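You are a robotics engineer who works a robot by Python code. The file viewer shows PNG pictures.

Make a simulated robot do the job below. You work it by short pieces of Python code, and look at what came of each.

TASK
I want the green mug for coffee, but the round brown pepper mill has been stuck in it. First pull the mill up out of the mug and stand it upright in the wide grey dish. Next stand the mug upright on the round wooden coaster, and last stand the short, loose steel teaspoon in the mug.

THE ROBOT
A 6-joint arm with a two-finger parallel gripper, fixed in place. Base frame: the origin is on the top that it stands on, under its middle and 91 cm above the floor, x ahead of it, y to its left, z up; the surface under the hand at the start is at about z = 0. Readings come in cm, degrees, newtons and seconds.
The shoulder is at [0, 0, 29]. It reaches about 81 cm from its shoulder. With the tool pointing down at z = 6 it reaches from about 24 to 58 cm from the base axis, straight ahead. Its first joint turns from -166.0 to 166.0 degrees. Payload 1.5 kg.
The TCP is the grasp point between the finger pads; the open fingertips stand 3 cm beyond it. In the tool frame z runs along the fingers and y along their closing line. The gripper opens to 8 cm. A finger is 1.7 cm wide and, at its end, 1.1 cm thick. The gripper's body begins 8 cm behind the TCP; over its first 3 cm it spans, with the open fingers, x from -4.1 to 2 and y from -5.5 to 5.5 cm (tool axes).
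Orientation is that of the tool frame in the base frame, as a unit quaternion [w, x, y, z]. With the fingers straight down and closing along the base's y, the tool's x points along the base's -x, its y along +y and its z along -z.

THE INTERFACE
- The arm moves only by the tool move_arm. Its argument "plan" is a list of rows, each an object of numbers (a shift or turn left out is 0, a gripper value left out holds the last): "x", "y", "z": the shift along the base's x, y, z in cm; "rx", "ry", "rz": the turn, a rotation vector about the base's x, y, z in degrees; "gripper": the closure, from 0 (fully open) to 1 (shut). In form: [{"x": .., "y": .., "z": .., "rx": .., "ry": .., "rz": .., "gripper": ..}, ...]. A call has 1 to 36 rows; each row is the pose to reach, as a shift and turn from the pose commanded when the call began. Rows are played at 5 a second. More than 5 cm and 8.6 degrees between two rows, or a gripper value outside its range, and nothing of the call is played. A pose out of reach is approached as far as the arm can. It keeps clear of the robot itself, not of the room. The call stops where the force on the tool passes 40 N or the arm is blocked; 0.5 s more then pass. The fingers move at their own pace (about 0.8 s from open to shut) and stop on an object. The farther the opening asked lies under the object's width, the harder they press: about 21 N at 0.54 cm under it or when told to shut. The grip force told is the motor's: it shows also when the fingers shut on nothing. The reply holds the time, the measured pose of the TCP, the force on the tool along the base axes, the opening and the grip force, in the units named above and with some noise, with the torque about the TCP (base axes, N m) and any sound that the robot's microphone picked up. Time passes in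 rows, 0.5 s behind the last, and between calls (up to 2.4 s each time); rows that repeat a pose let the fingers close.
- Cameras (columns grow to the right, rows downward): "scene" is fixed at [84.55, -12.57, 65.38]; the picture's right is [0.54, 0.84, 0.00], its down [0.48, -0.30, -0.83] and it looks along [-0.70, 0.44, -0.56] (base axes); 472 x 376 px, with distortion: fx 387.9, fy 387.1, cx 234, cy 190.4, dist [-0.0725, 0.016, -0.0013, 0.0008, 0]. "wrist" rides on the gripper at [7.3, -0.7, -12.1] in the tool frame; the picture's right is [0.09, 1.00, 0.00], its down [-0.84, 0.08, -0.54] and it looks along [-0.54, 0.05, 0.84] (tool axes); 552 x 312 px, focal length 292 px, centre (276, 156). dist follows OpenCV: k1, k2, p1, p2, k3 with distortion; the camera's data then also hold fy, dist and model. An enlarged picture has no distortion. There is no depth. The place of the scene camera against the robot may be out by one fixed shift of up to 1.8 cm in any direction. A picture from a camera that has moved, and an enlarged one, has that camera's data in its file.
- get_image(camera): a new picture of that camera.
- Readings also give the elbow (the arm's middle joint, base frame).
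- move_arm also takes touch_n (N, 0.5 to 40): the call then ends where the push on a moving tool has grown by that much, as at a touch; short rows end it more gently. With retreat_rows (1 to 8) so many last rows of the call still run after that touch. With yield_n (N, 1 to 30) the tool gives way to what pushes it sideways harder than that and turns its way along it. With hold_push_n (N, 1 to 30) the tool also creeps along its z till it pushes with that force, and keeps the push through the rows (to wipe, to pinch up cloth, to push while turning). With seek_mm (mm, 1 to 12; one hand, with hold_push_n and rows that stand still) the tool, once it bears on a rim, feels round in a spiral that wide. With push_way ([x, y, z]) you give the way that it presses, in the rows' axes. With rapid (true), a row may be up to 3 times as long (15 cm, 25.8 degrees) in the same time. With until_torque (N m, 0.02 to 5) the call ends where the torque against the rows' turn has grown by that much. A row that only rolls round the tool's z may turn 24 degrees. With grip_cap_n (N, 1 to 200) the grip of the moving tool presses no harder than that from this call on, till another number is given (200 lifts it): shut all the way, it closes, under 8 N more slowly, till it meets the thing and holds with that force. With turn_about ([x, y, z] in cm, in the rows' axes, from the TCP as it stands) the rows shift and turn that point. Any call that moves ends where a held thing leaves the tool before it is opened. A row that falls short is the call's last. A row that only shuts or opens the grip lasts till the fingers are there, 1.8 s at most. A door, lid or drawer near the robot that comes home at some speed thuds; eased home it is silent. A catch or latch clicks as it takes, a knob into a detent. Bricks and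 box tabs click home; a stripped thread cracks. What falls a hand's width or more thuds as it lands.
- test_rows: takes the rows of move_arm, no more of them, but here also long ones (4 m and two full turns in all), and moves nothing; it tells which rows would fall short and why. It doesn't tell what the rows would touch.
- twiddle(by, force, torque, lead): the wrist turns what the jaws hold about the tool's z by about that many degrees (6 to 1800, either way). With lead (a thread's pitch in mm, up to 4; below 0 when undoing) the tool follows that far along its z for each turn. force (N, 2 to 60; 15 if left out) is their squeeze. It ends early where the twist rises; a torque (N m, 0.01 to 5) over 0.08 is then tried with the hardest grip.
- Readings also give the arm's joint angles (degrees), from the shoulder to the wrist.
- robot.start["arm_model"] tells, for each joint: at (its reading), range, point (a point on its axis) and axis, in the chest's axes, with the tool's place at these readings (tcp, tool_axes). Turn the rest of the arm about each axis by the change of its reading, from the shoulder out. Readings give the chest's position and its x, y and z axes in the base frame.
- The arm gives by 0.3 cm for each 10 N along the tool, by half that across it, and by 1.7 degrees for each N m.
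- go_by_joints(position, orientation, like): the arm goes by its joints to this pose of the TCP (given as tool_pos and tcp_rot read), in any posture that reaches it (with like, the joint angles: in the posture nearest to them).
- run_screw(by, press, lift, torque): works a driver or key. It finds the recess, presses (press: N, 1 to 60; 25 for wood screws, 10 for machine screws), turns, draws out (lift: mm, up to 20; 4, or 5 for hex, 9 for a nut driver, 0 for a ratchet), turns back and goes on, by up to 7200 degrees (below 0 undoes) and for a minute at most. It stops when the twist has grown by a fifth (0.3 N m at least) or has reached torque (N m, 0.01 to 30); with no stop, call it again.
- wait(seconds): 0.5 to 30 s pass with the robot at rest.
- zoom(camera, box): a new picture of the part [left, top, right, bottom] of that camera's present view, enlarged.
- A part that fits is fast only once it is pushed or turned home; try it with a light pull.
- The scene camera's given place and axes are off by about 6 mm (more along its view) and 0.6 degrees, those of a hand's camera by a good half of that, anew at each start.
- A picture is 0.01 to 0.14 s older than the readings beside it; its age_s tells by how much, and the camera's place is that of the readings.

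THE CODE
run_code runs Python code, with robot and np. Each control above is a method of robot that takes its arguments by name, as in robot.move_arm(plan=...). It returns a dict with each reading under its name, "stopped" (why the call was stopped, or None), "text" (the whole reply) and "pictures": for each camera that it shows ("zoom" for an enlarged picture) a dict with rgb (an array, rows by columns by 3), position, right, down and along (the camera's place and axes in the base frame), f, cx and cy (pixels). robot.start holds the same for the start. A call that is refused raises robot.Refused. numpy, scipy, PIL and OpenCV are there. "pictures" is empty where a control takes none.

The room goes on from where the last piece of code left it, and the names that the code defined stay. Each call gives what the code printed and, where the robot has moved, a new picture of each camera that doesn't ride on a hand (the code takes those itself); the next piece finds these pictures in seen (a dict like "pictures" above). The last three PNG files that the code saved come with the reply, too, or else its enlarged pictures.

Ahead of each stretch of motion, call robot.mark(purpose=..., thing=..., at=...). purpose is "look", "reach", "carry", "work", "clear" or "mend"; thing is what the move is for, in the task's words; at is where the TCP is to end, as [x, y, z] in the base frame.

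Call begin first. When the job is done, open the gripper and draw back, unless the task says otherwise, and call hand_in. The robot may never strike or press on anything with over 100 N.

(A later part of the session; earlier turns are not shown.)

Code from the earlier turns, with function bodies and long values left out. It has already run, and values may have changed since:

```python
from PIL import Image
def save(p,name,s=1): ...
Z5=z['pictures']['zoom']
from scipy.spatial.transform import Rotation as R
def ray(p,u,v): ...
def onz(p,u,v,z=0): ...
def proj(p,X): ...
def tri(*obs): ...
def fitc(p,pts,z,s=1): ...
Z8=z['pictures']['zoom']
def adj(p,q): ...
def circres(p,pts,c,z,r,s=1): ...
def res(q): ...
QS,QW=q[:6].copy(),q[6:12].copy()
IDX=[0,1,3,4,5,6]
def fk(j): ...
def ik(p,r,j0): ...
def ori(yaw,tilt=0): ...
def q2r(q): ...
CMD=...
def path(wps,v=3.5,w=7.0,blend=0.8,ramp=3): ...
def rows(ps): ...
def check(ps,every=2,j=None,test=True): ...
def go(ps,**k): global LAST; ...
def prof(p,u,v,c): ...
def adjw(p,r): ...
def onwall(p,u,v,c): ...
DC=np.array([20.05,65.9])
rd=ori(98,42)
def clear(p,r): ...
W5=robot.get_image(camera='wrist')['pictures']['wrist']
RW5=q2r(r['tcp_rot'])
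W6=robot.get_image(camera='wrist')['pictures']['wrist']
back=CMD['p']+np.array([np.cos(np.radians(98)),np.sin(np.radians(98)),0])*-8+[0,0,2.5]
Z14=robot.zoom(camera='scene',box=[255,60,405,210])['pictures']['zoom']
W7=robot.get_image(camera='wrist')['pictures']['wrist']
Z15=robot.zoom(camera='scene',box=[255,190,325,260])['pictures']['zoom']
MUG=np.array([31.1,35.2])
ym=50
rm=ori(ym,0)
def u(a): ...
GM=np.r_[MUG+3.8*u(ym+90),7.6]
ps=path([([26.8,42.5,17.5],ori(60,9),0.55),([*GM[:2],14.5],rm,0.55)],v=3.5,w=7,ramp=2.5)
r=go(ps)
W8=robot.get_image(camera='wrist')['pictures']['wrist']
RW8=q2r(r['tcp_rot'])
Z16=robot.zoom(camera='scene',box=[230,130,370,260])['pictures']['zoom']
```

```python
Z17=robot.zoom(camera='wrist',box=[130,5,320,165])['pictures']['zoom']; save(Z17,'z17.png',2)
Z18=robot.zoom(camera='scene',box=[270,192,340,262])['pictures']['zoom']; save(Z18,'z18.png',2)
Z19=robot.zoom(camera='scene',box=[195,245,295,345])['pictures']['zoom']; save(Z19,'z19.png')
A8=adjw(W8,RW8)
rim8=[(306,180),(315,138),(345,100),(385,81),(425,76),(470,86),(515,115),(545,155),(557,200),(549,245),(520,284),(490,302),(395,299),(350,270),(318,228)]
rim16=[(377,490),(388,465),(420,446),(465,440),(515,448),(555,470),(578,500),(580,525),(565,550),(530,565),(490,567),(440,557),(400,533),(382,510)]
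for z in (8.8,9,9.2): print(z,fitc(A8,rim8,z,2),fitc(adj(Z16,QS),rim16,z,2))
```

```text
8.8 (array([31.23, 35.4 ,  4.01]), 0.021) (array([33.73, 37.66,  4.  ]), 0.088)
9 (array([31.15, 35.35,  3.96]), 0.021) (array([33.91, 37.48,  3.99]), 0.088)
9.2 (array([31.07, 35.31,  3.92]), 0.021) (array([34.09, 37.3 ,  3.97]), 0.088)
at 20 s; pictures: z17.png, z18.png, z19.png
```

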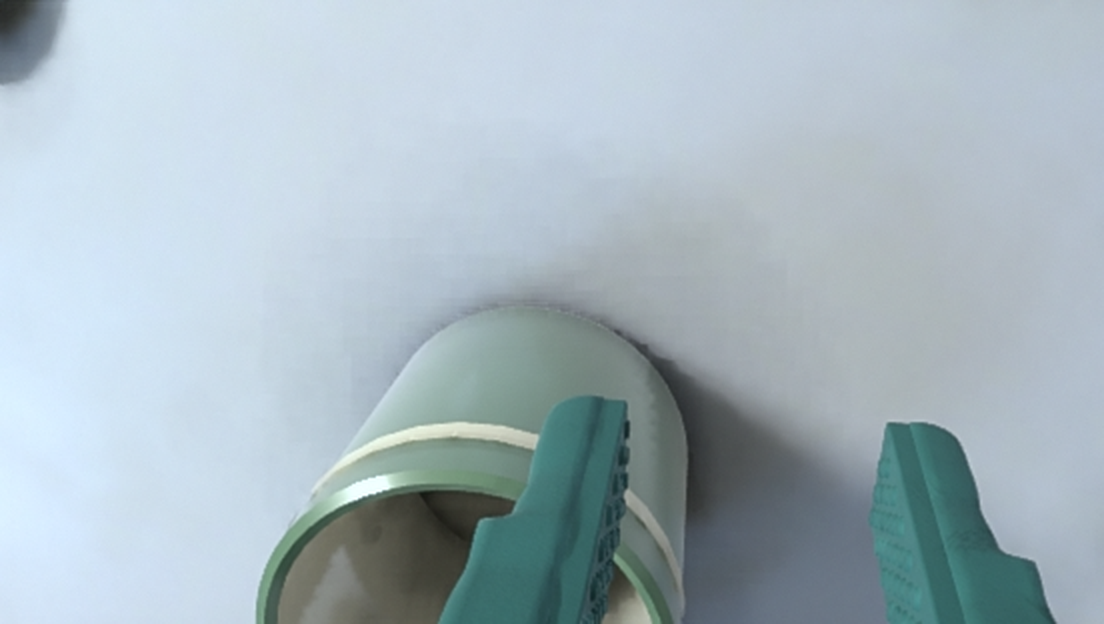

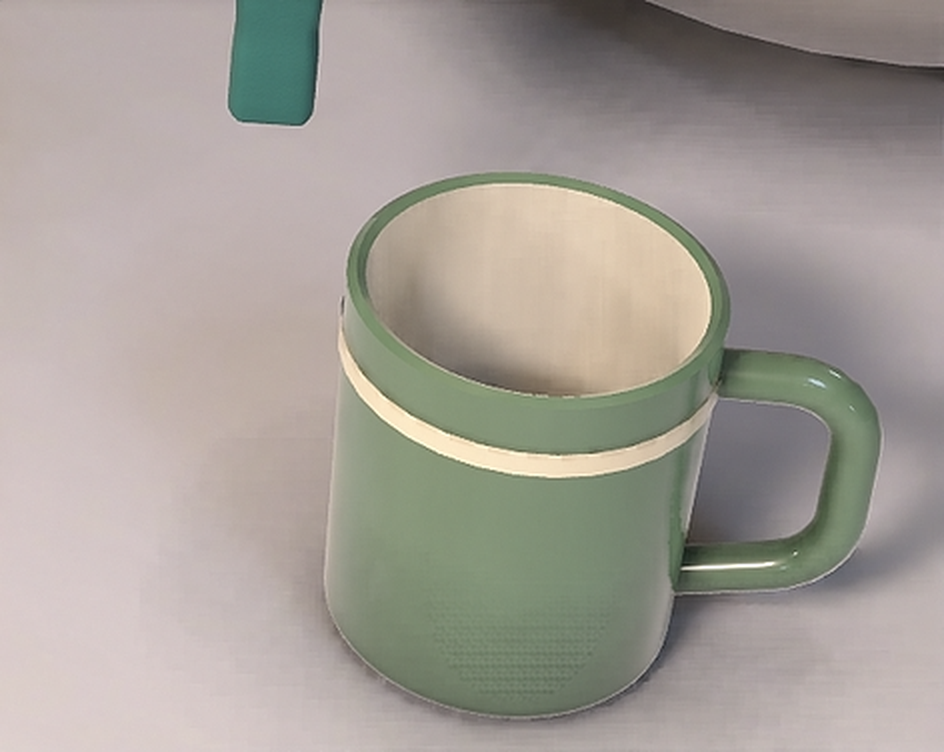

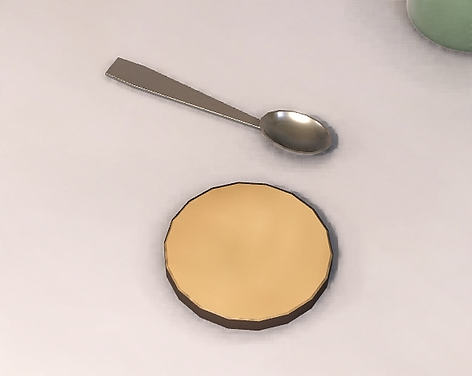

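```python
g=robot.get_image(camera='wrist'); W9=g['pictures']['wrist']; save(W9,'w9.png',2); print(g['text'],W9['age_s'])
Z17=robot.zoom(camera='wrist',box=[130,60,320,230])['pictures']['zoom']; save(Z17,'z17.png',2)
rim18=[(346,272),(358,232),(392,198),(445,177),(505,171),(575,180),(640,202),(695,243),(725,290),(729,330),(712,372),(665,402),(600,413),(530,408),(460,388),(400,356),(360,315)]
rim15=[(241,250),(253,210),(287,175),(340,152),(400,145),(470,150),(535,172),(585,210),(612,250),(615,290),(598,330),(555,362),(490,376),(420,375),(350,358),(292,328),(255,292)]
print(fitc(adj(Z18,QS),rim18,8.9,2),fitc(adj(Z15,QS),rim15,8.9,2))
```

```text
taken 0.109
(array([35.53, 38.91,  4.01]), 0.093) (array([31.02, 35.28,  4.02]), 0.065)
at 20 s; pictures: w9.png, z17.png
```

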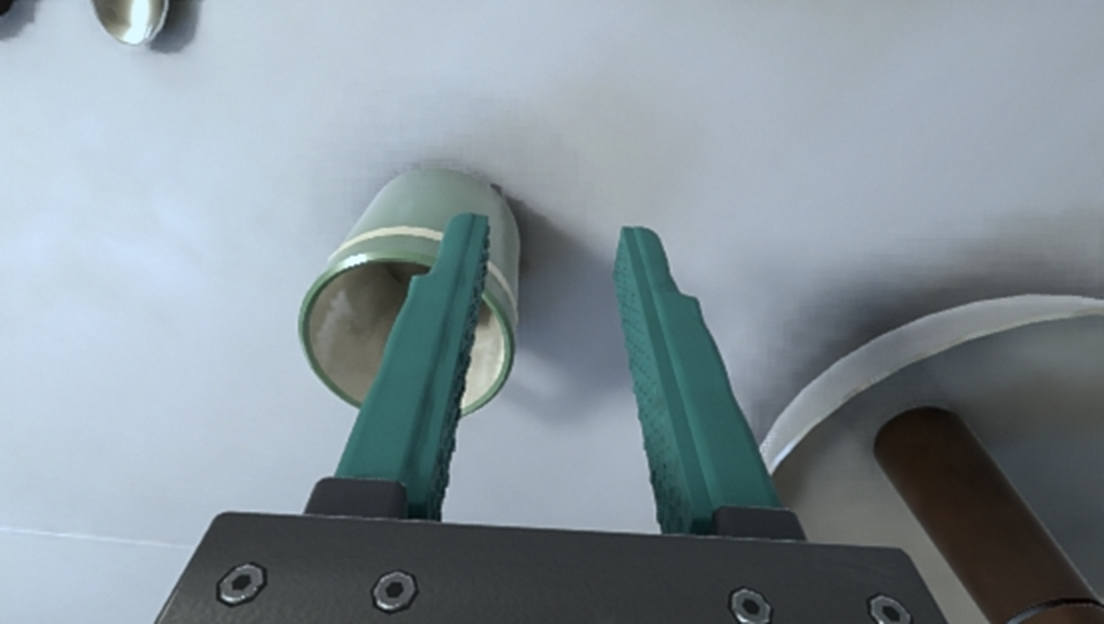

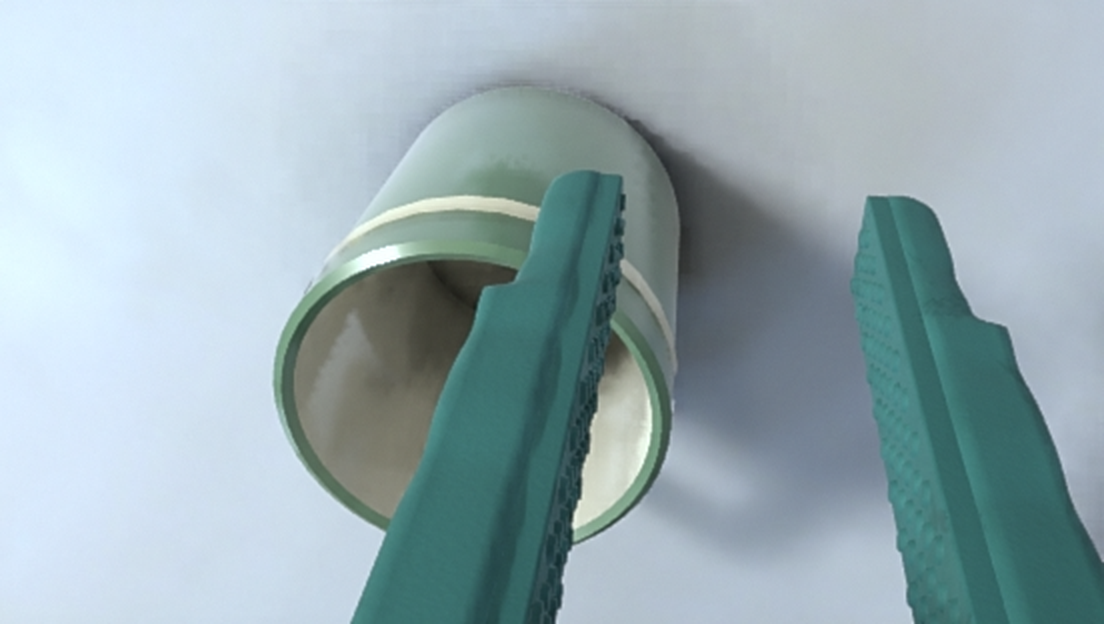

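```python
Z20=robot.zoom(camera='scene',box=[270,192,340,262])['pictures']['zoom']; save(Z20,'z20.png',2)
print(np.abs(Z20['rgb'].astype(int)-Z18['rgb']).mean())
rim17=[(274,380),(283,330),(318,283),(370,252),(440,239),(510,248),(630,318),(660,362),(671,415),(660,470),(625,513),(580,541),(380,527),(330,495),(292,445)]
for z in (8.8,8.9,9): print(z,fitc(adjw(Z17,RW8),rim17,z,2))
S1=robot.get_image(camera='scene')['pictures']['scene']; save(S1,'s1.png',2)
```

```text
0.7983306286813319
8.8 (array([35.72, 39.16,  4.03]), 0.021)
8.9 (array([35.66, 39.11,  4.01]), 0.021)
9 (array([35.59, 39.07,  3.99]), 0.021)
at 20 s; pictures: z20.png, s1.png
```

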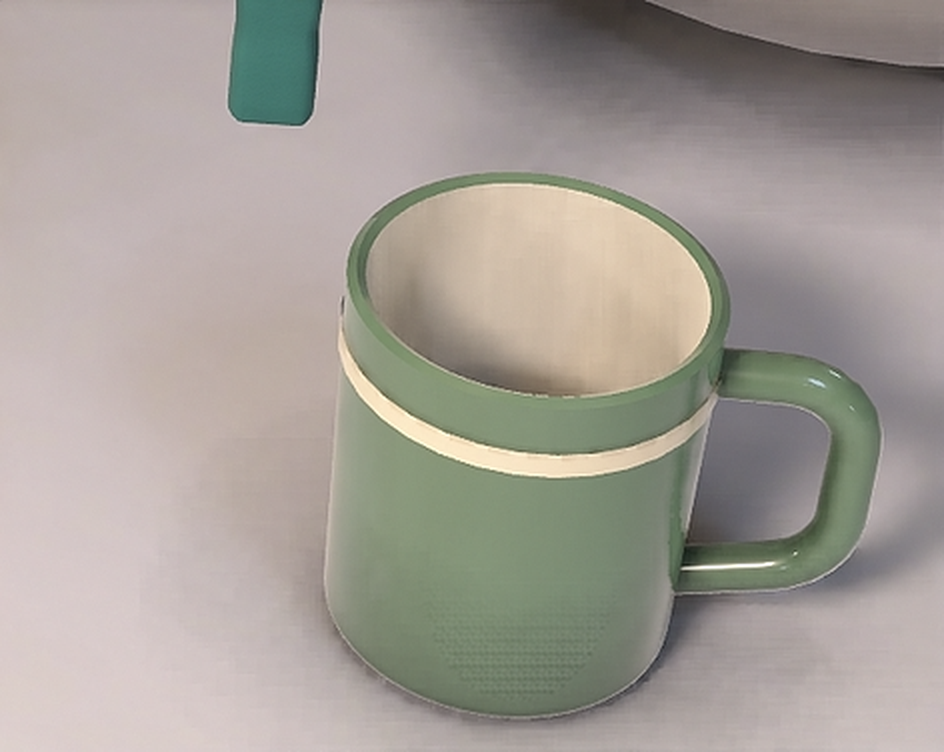

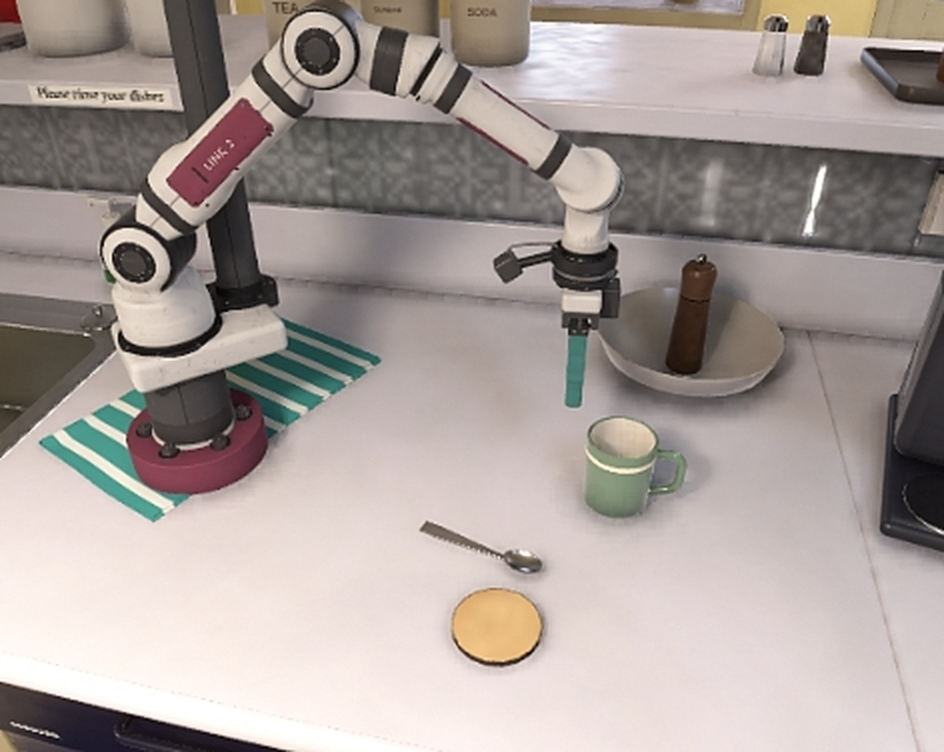

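```python
MUG=np.array([35.62,39.05])
GM=np.r_[MUG+3.78*u(ym+90),7.6]
robot.mark(purpose='reach',thing='green mug',at=[float(a) for a in GM])
ps=path([([*GM[:2],13.3],rm)],v=3,ramp=1.5)
j=check(ps,2)
r=go(ps)
W10=robot.get_image(camera='wrist')['pictures']['wrist']; RW10=q2r(r['tcp_rot'])
from PIL import ImageDraw
def overlay(p,pa,curves,name,s=2):
    im=Image.fromarray(p['rgb']).resize((p['rgb'].shape[1]*s,p['rgb'].shape[0]*s),Image.LANCZOS); d=ImageDraw.Draw(im)
    for c in curves:
        for x,y in proj(pa,c)*s: d.ellipse([x-1.5,y-1.5,x+1.5,y+1.5],fill=(255,0,0))
    im.save(name)
def circ(c,z,rad,n=36): return np.array([[*(np.array(c)+rad*u(a)),z] for a in np.linspace(0,360,n,endpoint=False)])
overlay(W10,adjw(W10,RW10),[circ(MUG,8.9,4.0)],'w10.png')
```

```text
0 [28.79 38.15 14.34] [-0. -0. -1.] 0.55 [-53.  42.  80. -19.  68. -16.] dj 3.0 err 0.0
2 [32.12 40.97 13.46] [-0. -0. -1.] 0.55 [-52.  52.  63. -22.  76. -20.] dj 9.0 err 0.0
3 [32.72 41.48 13.3 ] [-0.  0. -1.] 0.55 [-52.  54.  60. -22.  78. -20.] dj 3.0 err 0.0
every row is in reach
time: 21.4
tool_pos: [32.59, 41.54, 13.22]
tcp_rot: [-0.003, -0.424, 0.905, 0.001]
contact_force: [0.3, 0.7, -0.1]
ft_torque: [0.01, -0.02, -0.01]
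finger_gap: 3.67
grip_force: 0.1
joint angles: [-51.7, 53.9, 0.0, 59.9, -22.0, 78.5, -20.8]
elbow: [16.16, 20.41, 44.02]
joints allow a turn about the tool's z of: [190.0, -150.0]
chest position: [-0.01, -0.08, 28.98]
chest axes: [[1.0, 0.0, 0.0], [0.0, 1.0, 0.0], [0.0, 0.0, 1.0]] 
stopped: None
err [-0.13  0.06 -0.08] [-0.04  0.36  0.21]
at 21 s; pictures: scene, w10.png
```

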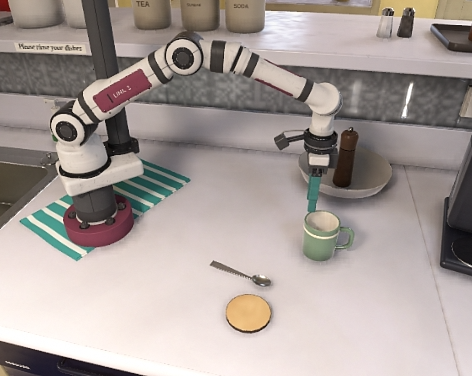

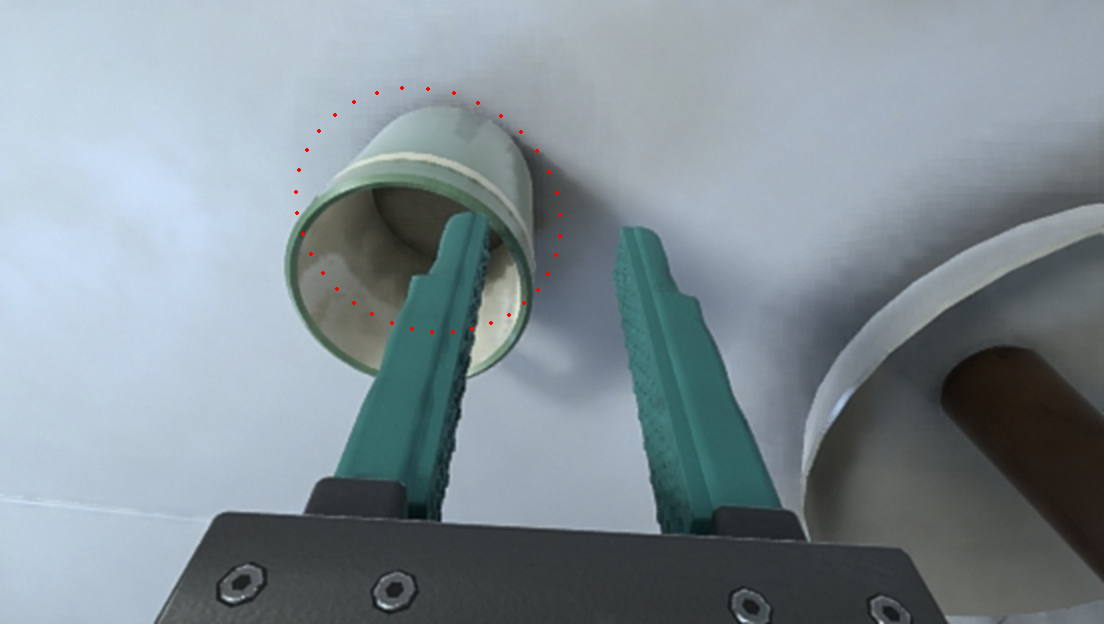

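```python
rim10=[(285,265),(293,230),(320,198),(360,178),(400,173),(445,182),(500,215),(525,252),(533,292),(524,335),(498,365),(470,379),(372,377),(330,352),(298,312)]
print(fitc(adjw(W10,RW10),rim10,8.9,2))
Za=robot.zoom(camera='scene',box=[290,197,360,267])['pictures']['zoom']
r=robot.wait(seconds=1.0); print(r['text']); RW11=q2r(r['tcp_rot'])
Zb=robot.zoom(camera='scene',box=[290,197,360,267])['pictures']['zoom']; save(Zb,'zb.png',2)
print(np.abs(Za['rgb'].astype(int)-Zb['rgb']).mean())
W11=robot.get_image(camera='wrist')['pictures']['wrist']
M2=fitc(adjw(W10,RW10),rim10,8.9,2)[0][:2]
overlay(W11,adjw(W11,RW11),[circ(M2,8.9,4.0)],'w11.png')
```

```text
(array([37.7 , 40.53,  4.03]), 0.021)
time: 22.4
tool_pos: [32.57, 41.55, 13.25]
tcp_rot: [-0.001, -0.425, 0.905, 0.002]
contact_force: [0.5, 0.6, -0.9]
mean force: [-0.15, -0.11, 0.2]
ft_torque: [0.0, 0.0, 0.02]
finger_gap: 3.67
grip_force: 0.0
joint angles: [-51.8, 53.6, 0.0, 60.4, -21.8, 78.0, -20.6]
elbow: [16.0, 20.5, 44.23]
chest position: [-0.01, -0.08, 28.98]
chest axes: [[1.0, 0.0, 0.0], [0.0, 1.0, 0.0], [0.0, 0.0, 1.0]]
0.9237964298593581
at 22 s; pictures: scene, zb.png, w11.png
```

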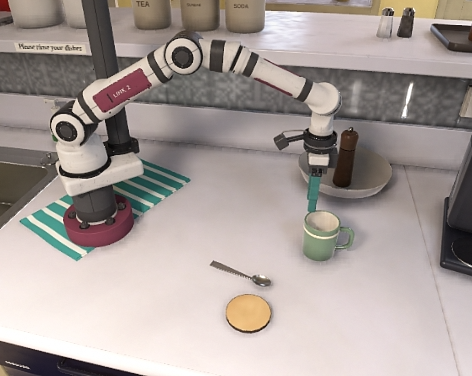

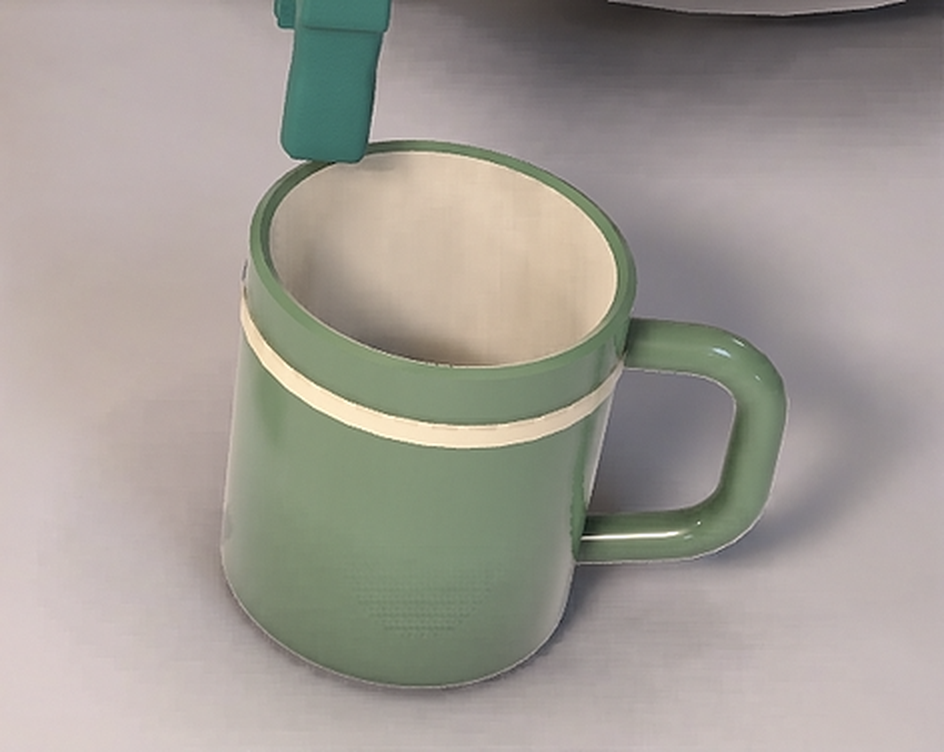

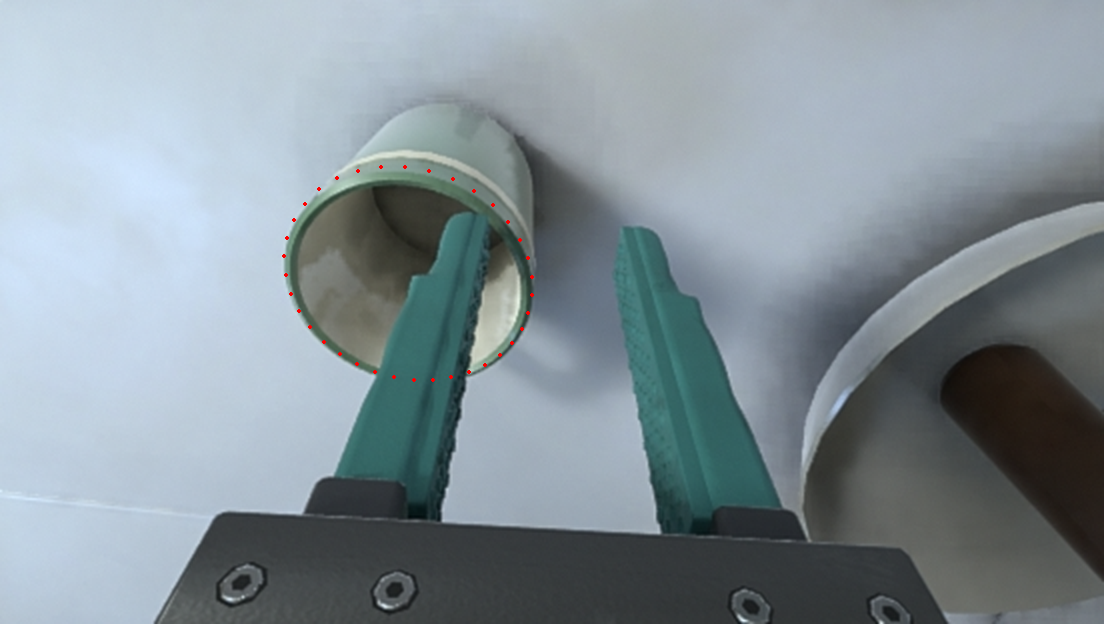

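```python
MUG=np.array([37.72,40.56])
GM=np.r_[MUG+3.78*u(ym+90),7.6]+[0.1,-0.04,0]
robot.mark(purpose='reach',thing='green mug',at=[float(a) for a in GM])
ps=path([([*GM[:2],12.9],rm),(GM,rm)],v=1.8,blend=0.45,ramp=1.5)
j=check(ps,1)
r=go(ps)
W12=robot.get_image(camera='wrist')['pictures']['wrist']; RW12=q2r(r['tcp_rot'])
overlay(W12,adjw(W12,RW12),[circ(MUG,8.9,4.0)],'w12.png')
```

```text
0 [33.21 41.8  13.21] [-0.  0. -1.] 0.55 [-52.  55.  57. -23.  80. -21.] dj 3.0 err 0.0
1 [34.43 42.62 12.85] [-0.  0. -1.] 0.55 [-51.  59.  50. -24.  84. -23.] dj 7.0 err 0.0
2 [34.91 42.94 11.57] [-0.  0. -1.] 0.55 [-51.  62.  47. -24.  84. -23.] dj 3.0 err 0.0
3 [34.92 42.95  9.82] [-0.  0. -1.] 0.55 [-51.  63.  48. -23.  81. -22.] dj 3.0 err 0.0
4 [34.92 42.95  8.19] [ 0.  0. -1.] 0.55 [-51.  65.  48. -22.  79. -21.] dj 2.0 err 0.0
5 [34.92 42.95  7.6 ] [ 0.  0. -1.] 0.55 [-51.  66.  48. -22.  78. -21.] dj 1.0 err 0.0
every row is in reach
time: 24.0
tool_pos: [34.78, 42.92, 7.52]
tcp_rot: [-0.001, -0.425, 0.905, 0.002]
contact_force: [-0.4, 0.6, 0.1]
ft_torque: [0.01, 0.02, 0.01]
finger_gap: 3.67
grip_force: 0.1
joint angles: [-50.9, 65.4, 0.0, 48.9, -21.8, 77.7, -21.3]
elbow: [18.03, 22.04, 38.72]
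joints allow a turn about the tool's z of: [190.0, -150.0]
chest position: [-0.01, -0.08, 28.98]
chest axes: [[1.0, 0.0, 0.0], [0.0, 1.0, 0.0], [0.0, 0.0, 1.0]] 
stopped: None
err [-0.14 -0.03 -0.08] [0.16 0.2  0.31]
at 24 s; pictures: scene, w12.png
```

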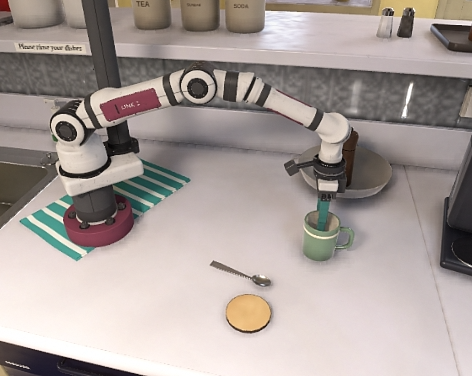

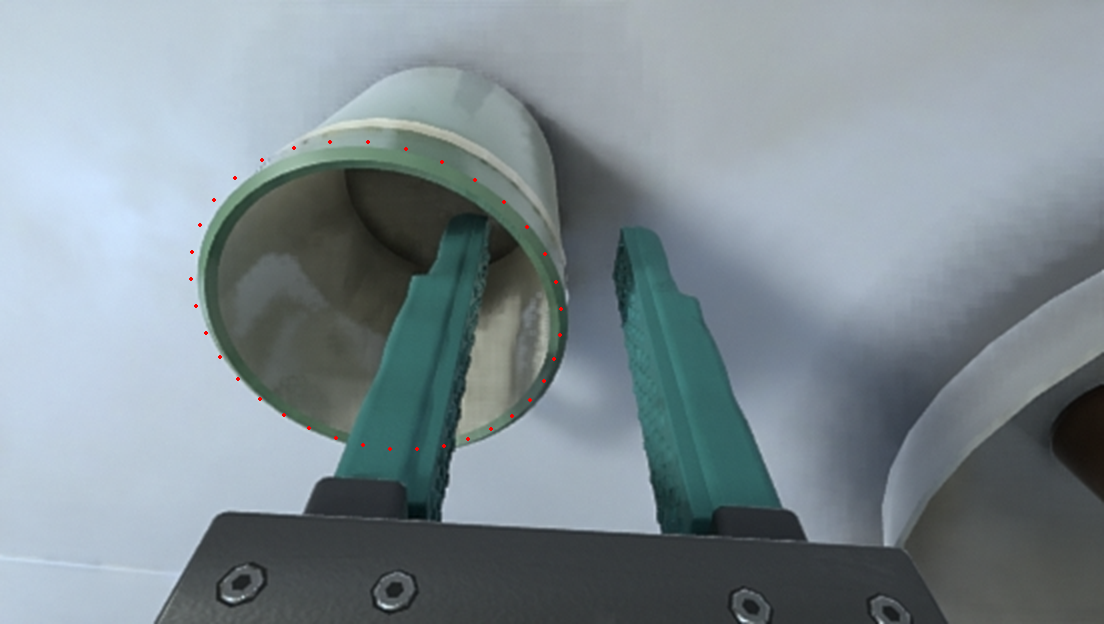

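```python
r=go([(GM,rm,1.0)])
W13=robot.get_image(camera='wrist')['pictures']['wrist']; RW13=q2r(r['tcp_rot']); P13=np.array(r['tool_pos'])
save(W13,'w13.png',2)
Zb=robot.zoom(camera='scene',box=[290,197,360,267])['pictures']['zoom']; save(Zb,'zb.png',2)
```

```text
time: 24.7
tool_pos: [34.82, 42.88, 7.66]
tcp_rot: [0.001, -0.423, 0.906, -0.003]
contact_force: [0.4, -2.0, 1.9]
mean force: [0.08, -0.49, 1.24]
ft_torque: [-0.25, -0.27, -0.06]
finger_gap: 0.52
grip_force: 20.6
joint angles: [-51.1, 65.3, 0.0, 48.8, -22.4, 77.9, -20.8]
elbow: [18.26, 22.42, 38.74]
joints allow a turn about the tool's z of: [190.0, -150.0]
chest position: [-0.01, -0.08, 28.98]
chest axes: [[1.0, 0.0, 0.0], [0.0, 1.0, 0.0], [0.0, 0.0, 1.0]] 
stopped: None
err [-0.1  -0.07  0.06] [-0.26 -0.25  0.05]
at 25 s; pictures: scene, w13.png, zb.png
```

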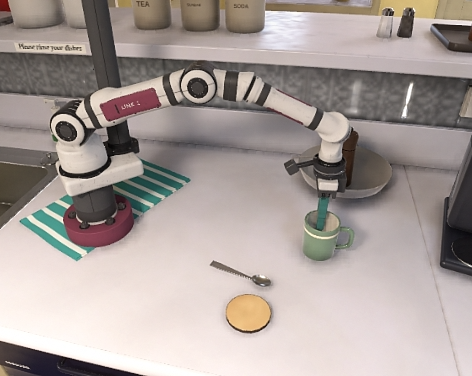

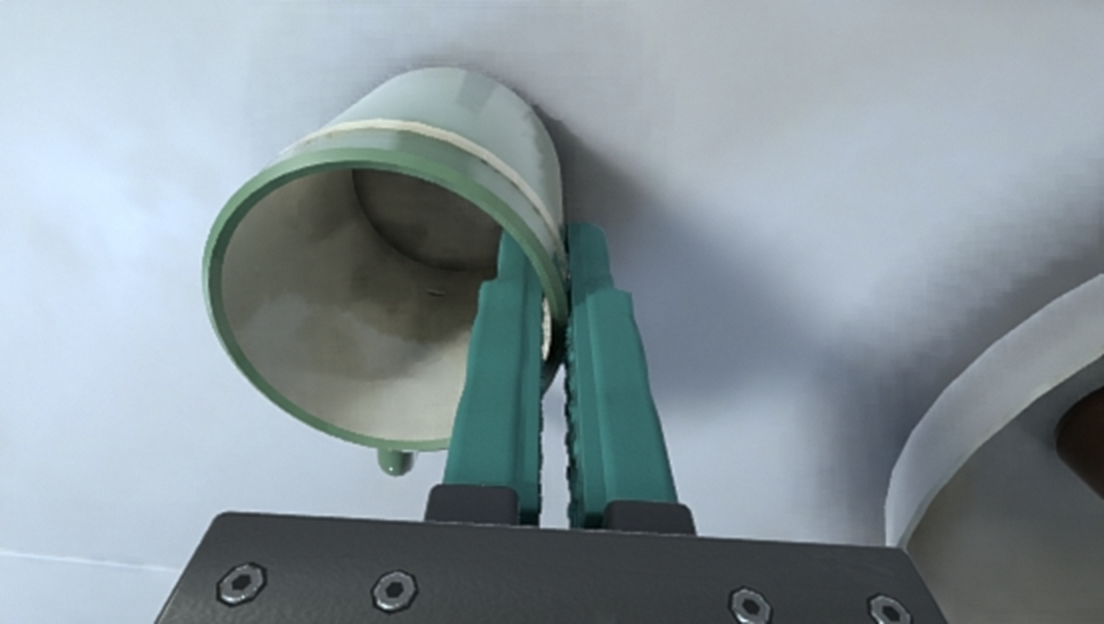

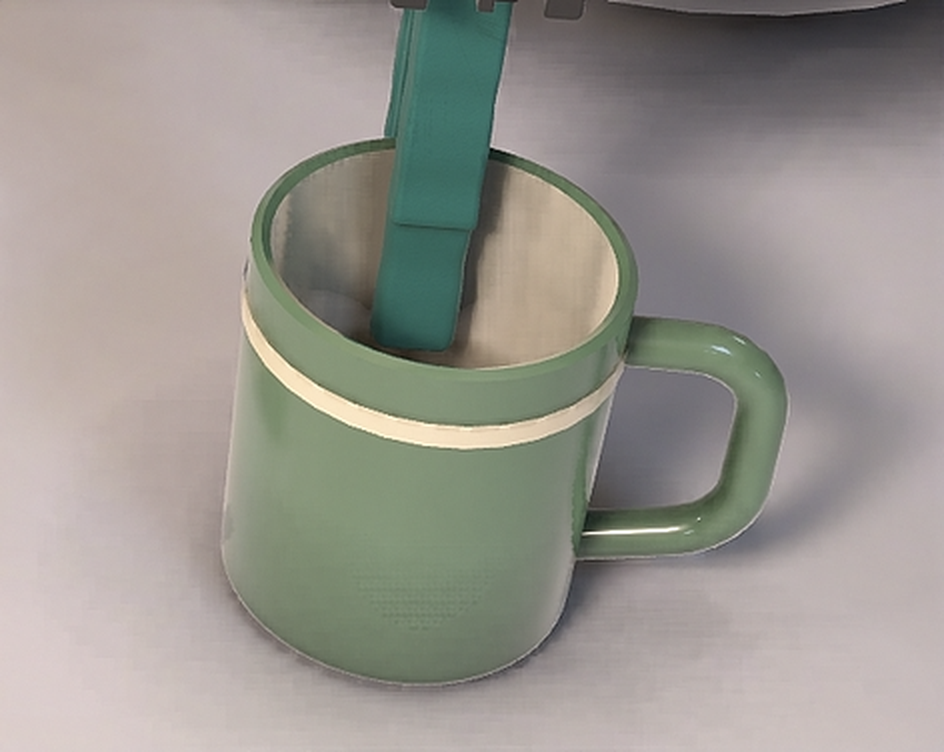

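```python
CO=np.array([43.63,16.38]); yc=30
rc=R.from_rotvec(np.radians(-1.5)*np.r_[u(yc),0])*ori(yc,0)
PC=np.r_[CO+3.7*u(yc+90),8.4]
robot.mark(purpose='carry',thing='green mug',at=[float(a) for a in PC])
ps=path([(GM+[0,-0.3,4.8],rm),([*(PC[:2]+[-0.4,1.5]),12.4],rc),([*PC[:2],10.0],rc)],v=2.8,blend=0.6,ramp=3)
j=check(ps,2)
r=go(ps)
W14=robot.get_image(camera='wrist')['pictures']['wrist']; RW14=q2r(r['tcp_rot']); P14=np.array(r['tool_pos'])
overlay(W14,adjw(W14,RW14),[circ(CO,0.76,4.5)],'w14.png')
Zc=robot.zoom(camera='scene',box=[205,245,300,345])['pictures']['zoom']
overlay(Zc,adj(Zc,QS),[circ([43.59,16.34],0.76,4.5),circ([43.59,16.34],2.6,3.83),circ([43.59,16.34],11.3,4.0)],'zc.png')
```

```text
0 [34.92 42.92  8.05] [ 0. -0. -1.] 1.0 [-51.  65.  48. -22.  79. -21.] dj 1.0 err 0.0
2 [35.03 42.35 11.33] [ 0. -0. -1.] 1.0 [-50.  61.  50. -24.  82. -23.] dj 2.0 err 0.0
4 [36.3  38.06 12.4 ] [ 0. -0. -1.] 1.0 [-46.  54.  61. -22.  76. -21.] dj 7.0 err 0.0
6 [37.87 32.8  12.4 ] [ 0.01 -0.01 -1.  ] 1.0 [-41.  49.  72. -20.  70. -19.] dj 5.0 err 0.0
8 [39.45 27.55 12.4 ] [ 0.01 -0.02 -1.  ] 1.0 [-35.  45.  79. -19.  65. -18.] dj 3.0 err 0.0
10 [40.99 22.38 12.21] [ 0.01 -0.02 -1.  ] 1.0 [-29.  42.  84. -19.  62. -18.] dj 3.0 err 0.0
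12 [41.71 19.84 10.35] [ 0.01 -0.02 -1.  ] 1.0 [-26.  44.  87. -17.  58. -18.] dj 2.0 err 0.0
13 [41.78 19.58 10.  ] [ 0.01 -0.02 -1.  ] 1.0 [-26.  44.  87. -17.  57. -18.] dj 1.0 err 0.0
every row is in reach
time: 28.1
tool_pos: [41.69, 19.62, 9.96]
tcp_rot: [0.003, -0.259, 0.966, -0.013]
contact_force: [0.2, -0.7, -2.8]
ft_torque: [0.1, 0.08, -0.02]
finger_gap: 0.5
grip_force: 20.5
joint angles: [-25.8, 44.0, 0.0, 87.0, -17.0, 57.1, -18.3]
elbow: [20.69, 9.66, 48.45]
joints allow a turn about the tool's z of: [190.0, -150.0]
chest position: [-0.01, -0.08, 28.98]
chest axes: [[1.0, 0.0, 0.0], [0.0, 1.0, 0.0], [0.0, 0.0, 1.0]] 
stopped: None
err [-0.09  0.04 -0.04] [-0.05  0.03  0.02]
at 28 s; pictures: scene, w14.png, zc.png
```

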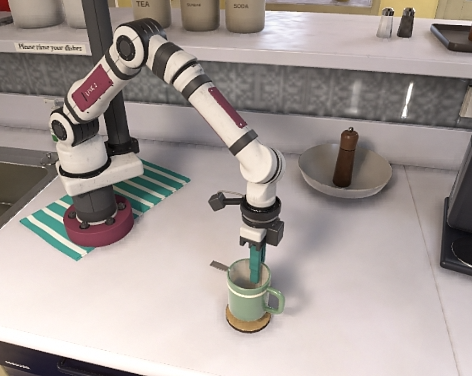

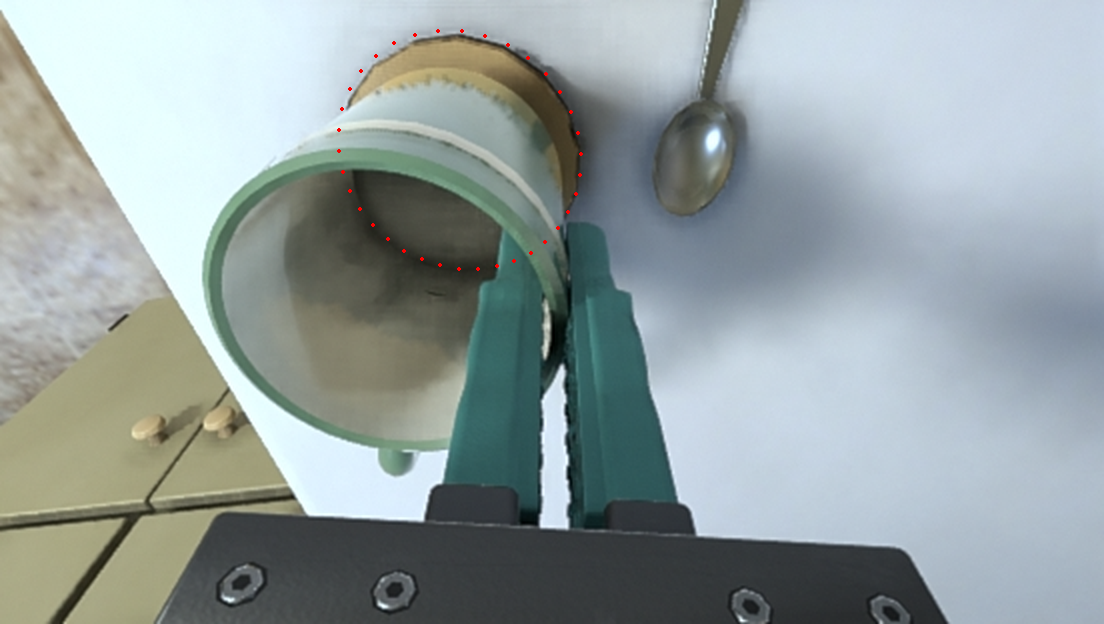

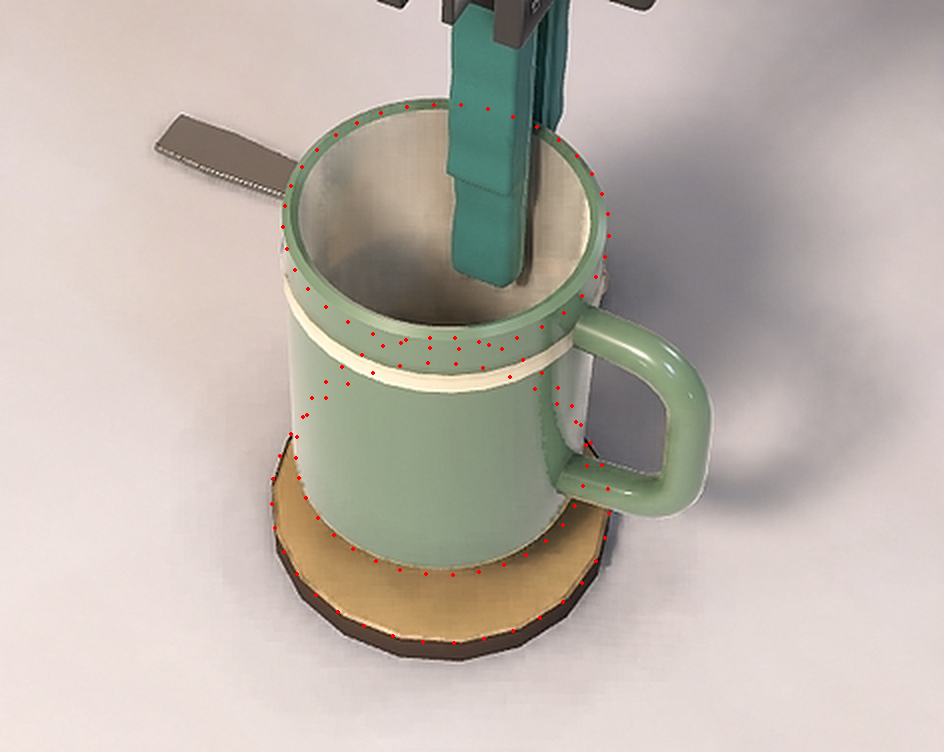

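```python
PC[:2]+=[0.14,0.0]
ps=[(np.r_[PC[:2],z],rc,1.0) for z in [9.6,9.2,8.9,8.65,8.45,8.25,8.05,7.85,7.65]]
r=go(ps,touch_n=3.0)
Zc=robot.zoom(camera='scene',box=[205,245,300,345])['pictures']['zoom']
overlay(Zc,adj(Zc,QS),[circ([43.59,16.34],0.96,3.83),circ([43.59,16.34],9.7,4.0)],'zc.png')
RW15=q2r(r['tcp_rot']);W15=robot.get_image(camera='wrist')['pictures']['wrist']; save(W15,'w15.png',2)
```

```text
time: 30.0
tool_pos: [41.95, 19.69, 8.33]
tcp_rot: [0.003, -0.259, 0.966, -0.013]
contact_force: [-0.7, 0.2, -2.9]
ft_torque: [0.14, 0.11, 0.01]
finger_gap: 0.5
grip_force: 20.8
joint angles: [-25.8, 46.0, 0.0, 86.9, -16.4, 54.8, -17.5]
elbow: [21.04, 10.17, 47.66]
joints allow a turn about the tool's z of: [190.0, -150.0]
chest position: [-0.01, -0.08, 28.98]
chest axes: [[1.0, 0.0, 0.0], [0.0, 1.0, 0.0], [0.0, 0.0, 1.0]]
stopped in row 7: the force on the tool changed by as much as was asked; the commanded pose now lies on the row's line, as far along as the tool got 
stopped: stopped in row 7: the force on the tool changed by as much as was asked; the commanded pose now lies on the row's line, as far along as the tool got
err [0.03 0.11 0.68] [-0.05  0.03  0.02]
at 30 s; pictures: scene, zc.png, w15.png
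```

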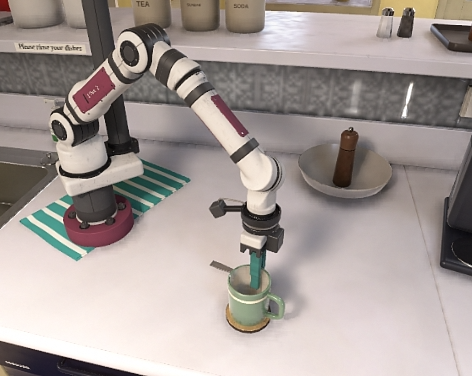

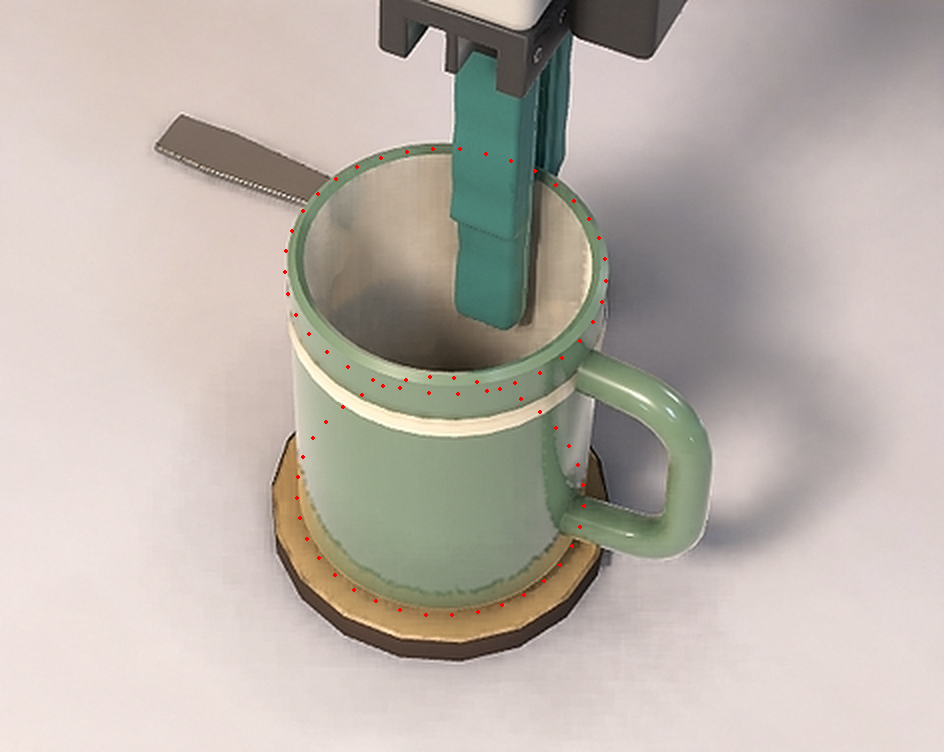

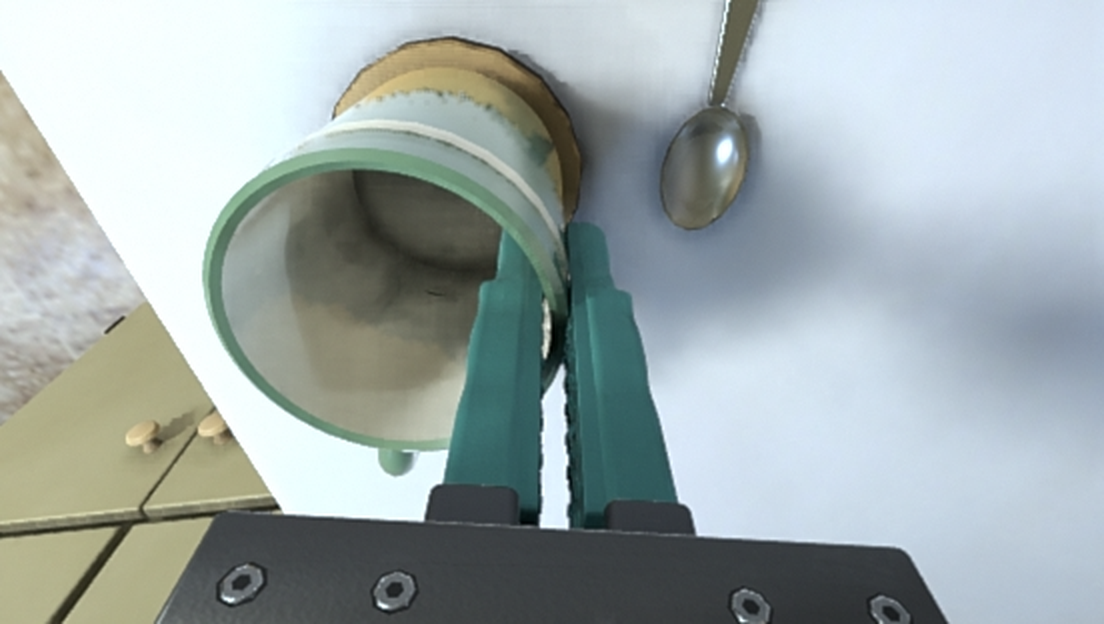

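```python
CMD['p']=np.r_[PC[:2],8.33]; CMD['r']=rc
p=np.r_[PC[:2],8.2]
robot.mark(purpose='clear',thing='green mug',at=[float(PC[0]),float(PC[1]),14.5])
r=go([(p,rc,1.0),(p,rc,0.6)])
Zc=robot.zoom(camera='scene',box=[205,245,300,345])['pictures']['zoom']
overlay(Zc,adj(Zc,QS),[circ([43.59,16.34],0.96,3.83),circ([43.59,16.34],9.7,4.0)],'zc.png')
A15=adjw(W15,RW15)
print('neck',tri((A15,717/2,105/2),(adj(Z8,QS),305,210),(adj(Z5,QW),328.5,137)))
print('tip',tri((A15,692/2,230/2),(adj(Z8,QS),862/2,497/2),(adj(Z5,QW),697/2,395/2)))
SE=np.array([27.5,17.25]); ys=29.3; GS=SE+2.9*u(ys); rs=ori(ys,0)
ps=path([([*PC[:2],14.6],rc),([36,19.3,14.4],rs),([*GS,8.5],rs),([*GS,5.5],rs)],v=3,blend=0.55,ramp=2)
j=check(ps,1)
for e in (90,100,110,120):
    rr=ori(e,-65); tip=np.r_[CO-4.7*u(e),12.1]; jj=j
    for t in np.linspace(0,1,8):
        jj,er=ik((1-t)*np.r_[GS,15]+t*(tip-rr.apply([0,0,3])+[0,0,10]),ori(ys+(e-ys)*t,-65*t),jj)
    j2,er2=ik(tip-rr.apply([0,0,3]),rr,jj)
    print(e,jj[IDX],round(er,2),j2[IDX],round(er2,2))
```

```text
time: 30.9
tool_pos: [41.87, 19.66, 8.09]
tcp_rot: [0.003, -0.259, 0.966, -0.013]
contact_force: [-0.3, 0.4, -0.2]
ft_torque: [-0.01, 0.06, -0.03]
finger_gap: 3.21
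grip_force: 0.1
joint angles: [-25.8, 46.1, 0.0, 86.9, -16.4, 54.7, -17.5]
elbow: [21.13, 10.41, 47.65]
joints allow a turn about the tool's z of: [190.0, -150.0]
chest position: [-0.01, -0.08, 28.98]
chest axes: [[1.0, 0.0, 0.0], [0.0, 1.0, 0.0], [0.0, 0.0, 1.0]] 
stopped: None
err [-0.05  0.08 -0.11] [-0.05  0.03  0.02]
neck (array([36.39, 22.22,  0.25]), [0.09, 0.08, 0.03])
tip (array([40.25, 24.37,  0.72]), [0.15, 0.05, 0.15])
0 [41.92 19.58  8.94] [ 0.01 -0.02 -1.  ] 0.6 [-26.  45.  87. -17.  56. -18.] dj 1.0 err 0.0
1 [41.91 19.58 11.16] [ 0.01 -0.02 -1.  ] 0.6 [-26.  43.  86. -18.  59. -19.] dj 4.0 err 0.0
2 [41.47 19.56 13.67] [ 0.01 -0.02 -1.  ] 0.6 [-26.  40.  87. -19.  63. -20.] dj 4.0 err 0.0
3 [39.38 19.46 14.46] [ 0.01 -0.01 -1.  ] 0.6 [-27.  36.  92. -18.  61. -19.] dj 5.0 err 0.0
4 [36.59 19.31 14.11] [ 0. -0. -1.] 0.6 [-28.  32. 100. -15.  57. -16.] dj 8.0 err 0.0
5 [34.23 19.11 12.61] [ 0. -0. -1.] 0.6 [-29.  30. 106. -13.  51. -13.] dj 7.0 err 0.0
6 [32.13 18.89 10.55] [ 0. -0. -1.] 0.6 [-30.  30. 112. -11.  44. -10.] dj 7.0 err 0.0
7 [30.49 18.72  8.28] [ 0.  0. -1.] 0.6 [-32.  32. 116. -10.  37.  -7.] dj 7.0 err 0.0
8 [30.07 18.67  6.22] [ 0.  0. -1.] 0.6 [-32.  35. 117.  -8.  33.  -6.] dj 5.0 err 0.0
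9 [30.03 18.67  5.5 ] [ 0.  0. -1.] 0.6 [-32.  36. 117.  -8.  31.  -5.] dj 1.0 err 0.0
every row is in reach
90 [ -38.57   64.46   44.71 -111.77  149.37 -114.79] 0.0 [-38.57  75.38  43.28 -99.2  136.44 -97.23] 0.0
100 [-40.48  57.03  59.76 -99.45 128.84 -98.31] 0.0 [-40.48  68.27  58.72 -92.14 118.97 -84.17] 0.0
110 [-42.06  50.85  72.18 -94.89 114.02 -88.72] 0.0 [-42.06  62.62  71.3  -90.65 105.65 -75.35] 0.0
120 [-43.2   45.31  83.22 -93.94 101.45 -81.41] 0.0 [-43.2   57.77  82.41 -92.44  94.44 -67.83] 0.0
at 31 s; pictures: scene, zc.png
```

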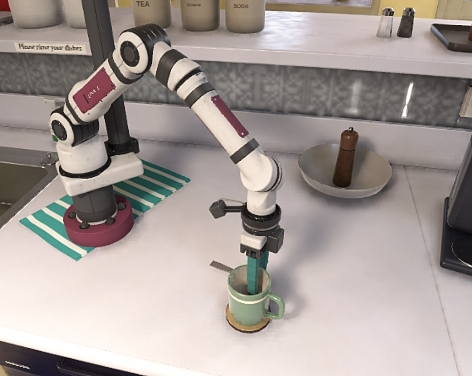

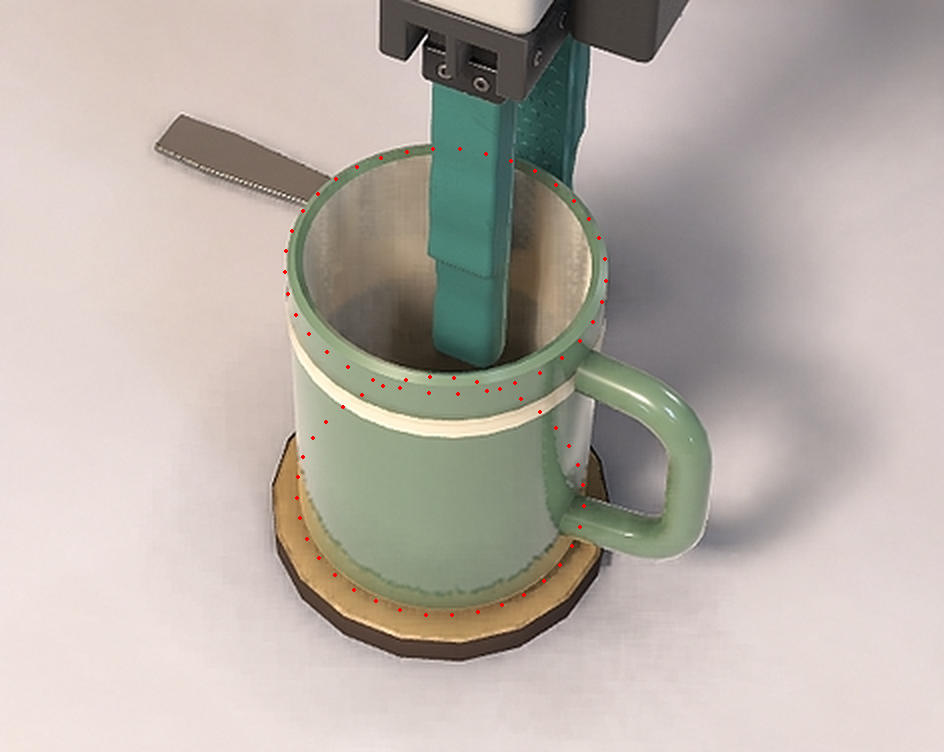

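```python
robot.mark(purpose='reach',thing='short, loose steel teaspoon',at=[float(GS[0]),float(GS[1]),3.05])
r=go(ps)
RW16=q2r(r['tcp_rot']);W16=robot.get_image(camera='wrist')['pictures']['wrist']; P16=np.array(r['tool_pos'])
overlay(W16,adjw(W16,RW16),[np.array([[*(SE+t*u(ys)),0.25] for t in np.arange(0,15,1.45)]),circ(CO,9.6,4.0)],'w16.png')
Zd=robot.zoom(camera='scene',box=[190,220,290,340])['pictures']['zoom']; save(Zd,'zd.png',2)
Ze=robot.zoom(camera='wrist',box=[200,30,360,150])['pictures']['zoom']; save(Ze,'ze.png',2)
```

```text
time: 33.3
tool_pos: [30.03, 18.7, 5.45]
tcp_rot: [0.0, -0.251, 0.968, 0.0]
contact_force: [-0.1, 0.6, -0.3]
ft_torque: [0.0, 0.02, -0.01]
finger_gap: 3.21
grip_force: 0.0
joint angles: [-32.1, 35.7, 0.0, 117.4, -8.0, 31.1, -4.9]
elbow: [16.98, 10.69, 51.44]
joints allow a turn about the tool's z of: [180.0, -160.0]
chest position: [-0.01, -0.08, 28.98]
chest axes: [[1.0, 0.0, 0.0], [0.0, 1.0, 0.0], [0.0, 0.0, 1.0]] 
stopped: None
err [ 0.    0.03 -0.05] [ 0.    0.   -0.23]
at 33 s; pictures: scene, w16.png, zd.png, ze.png
```

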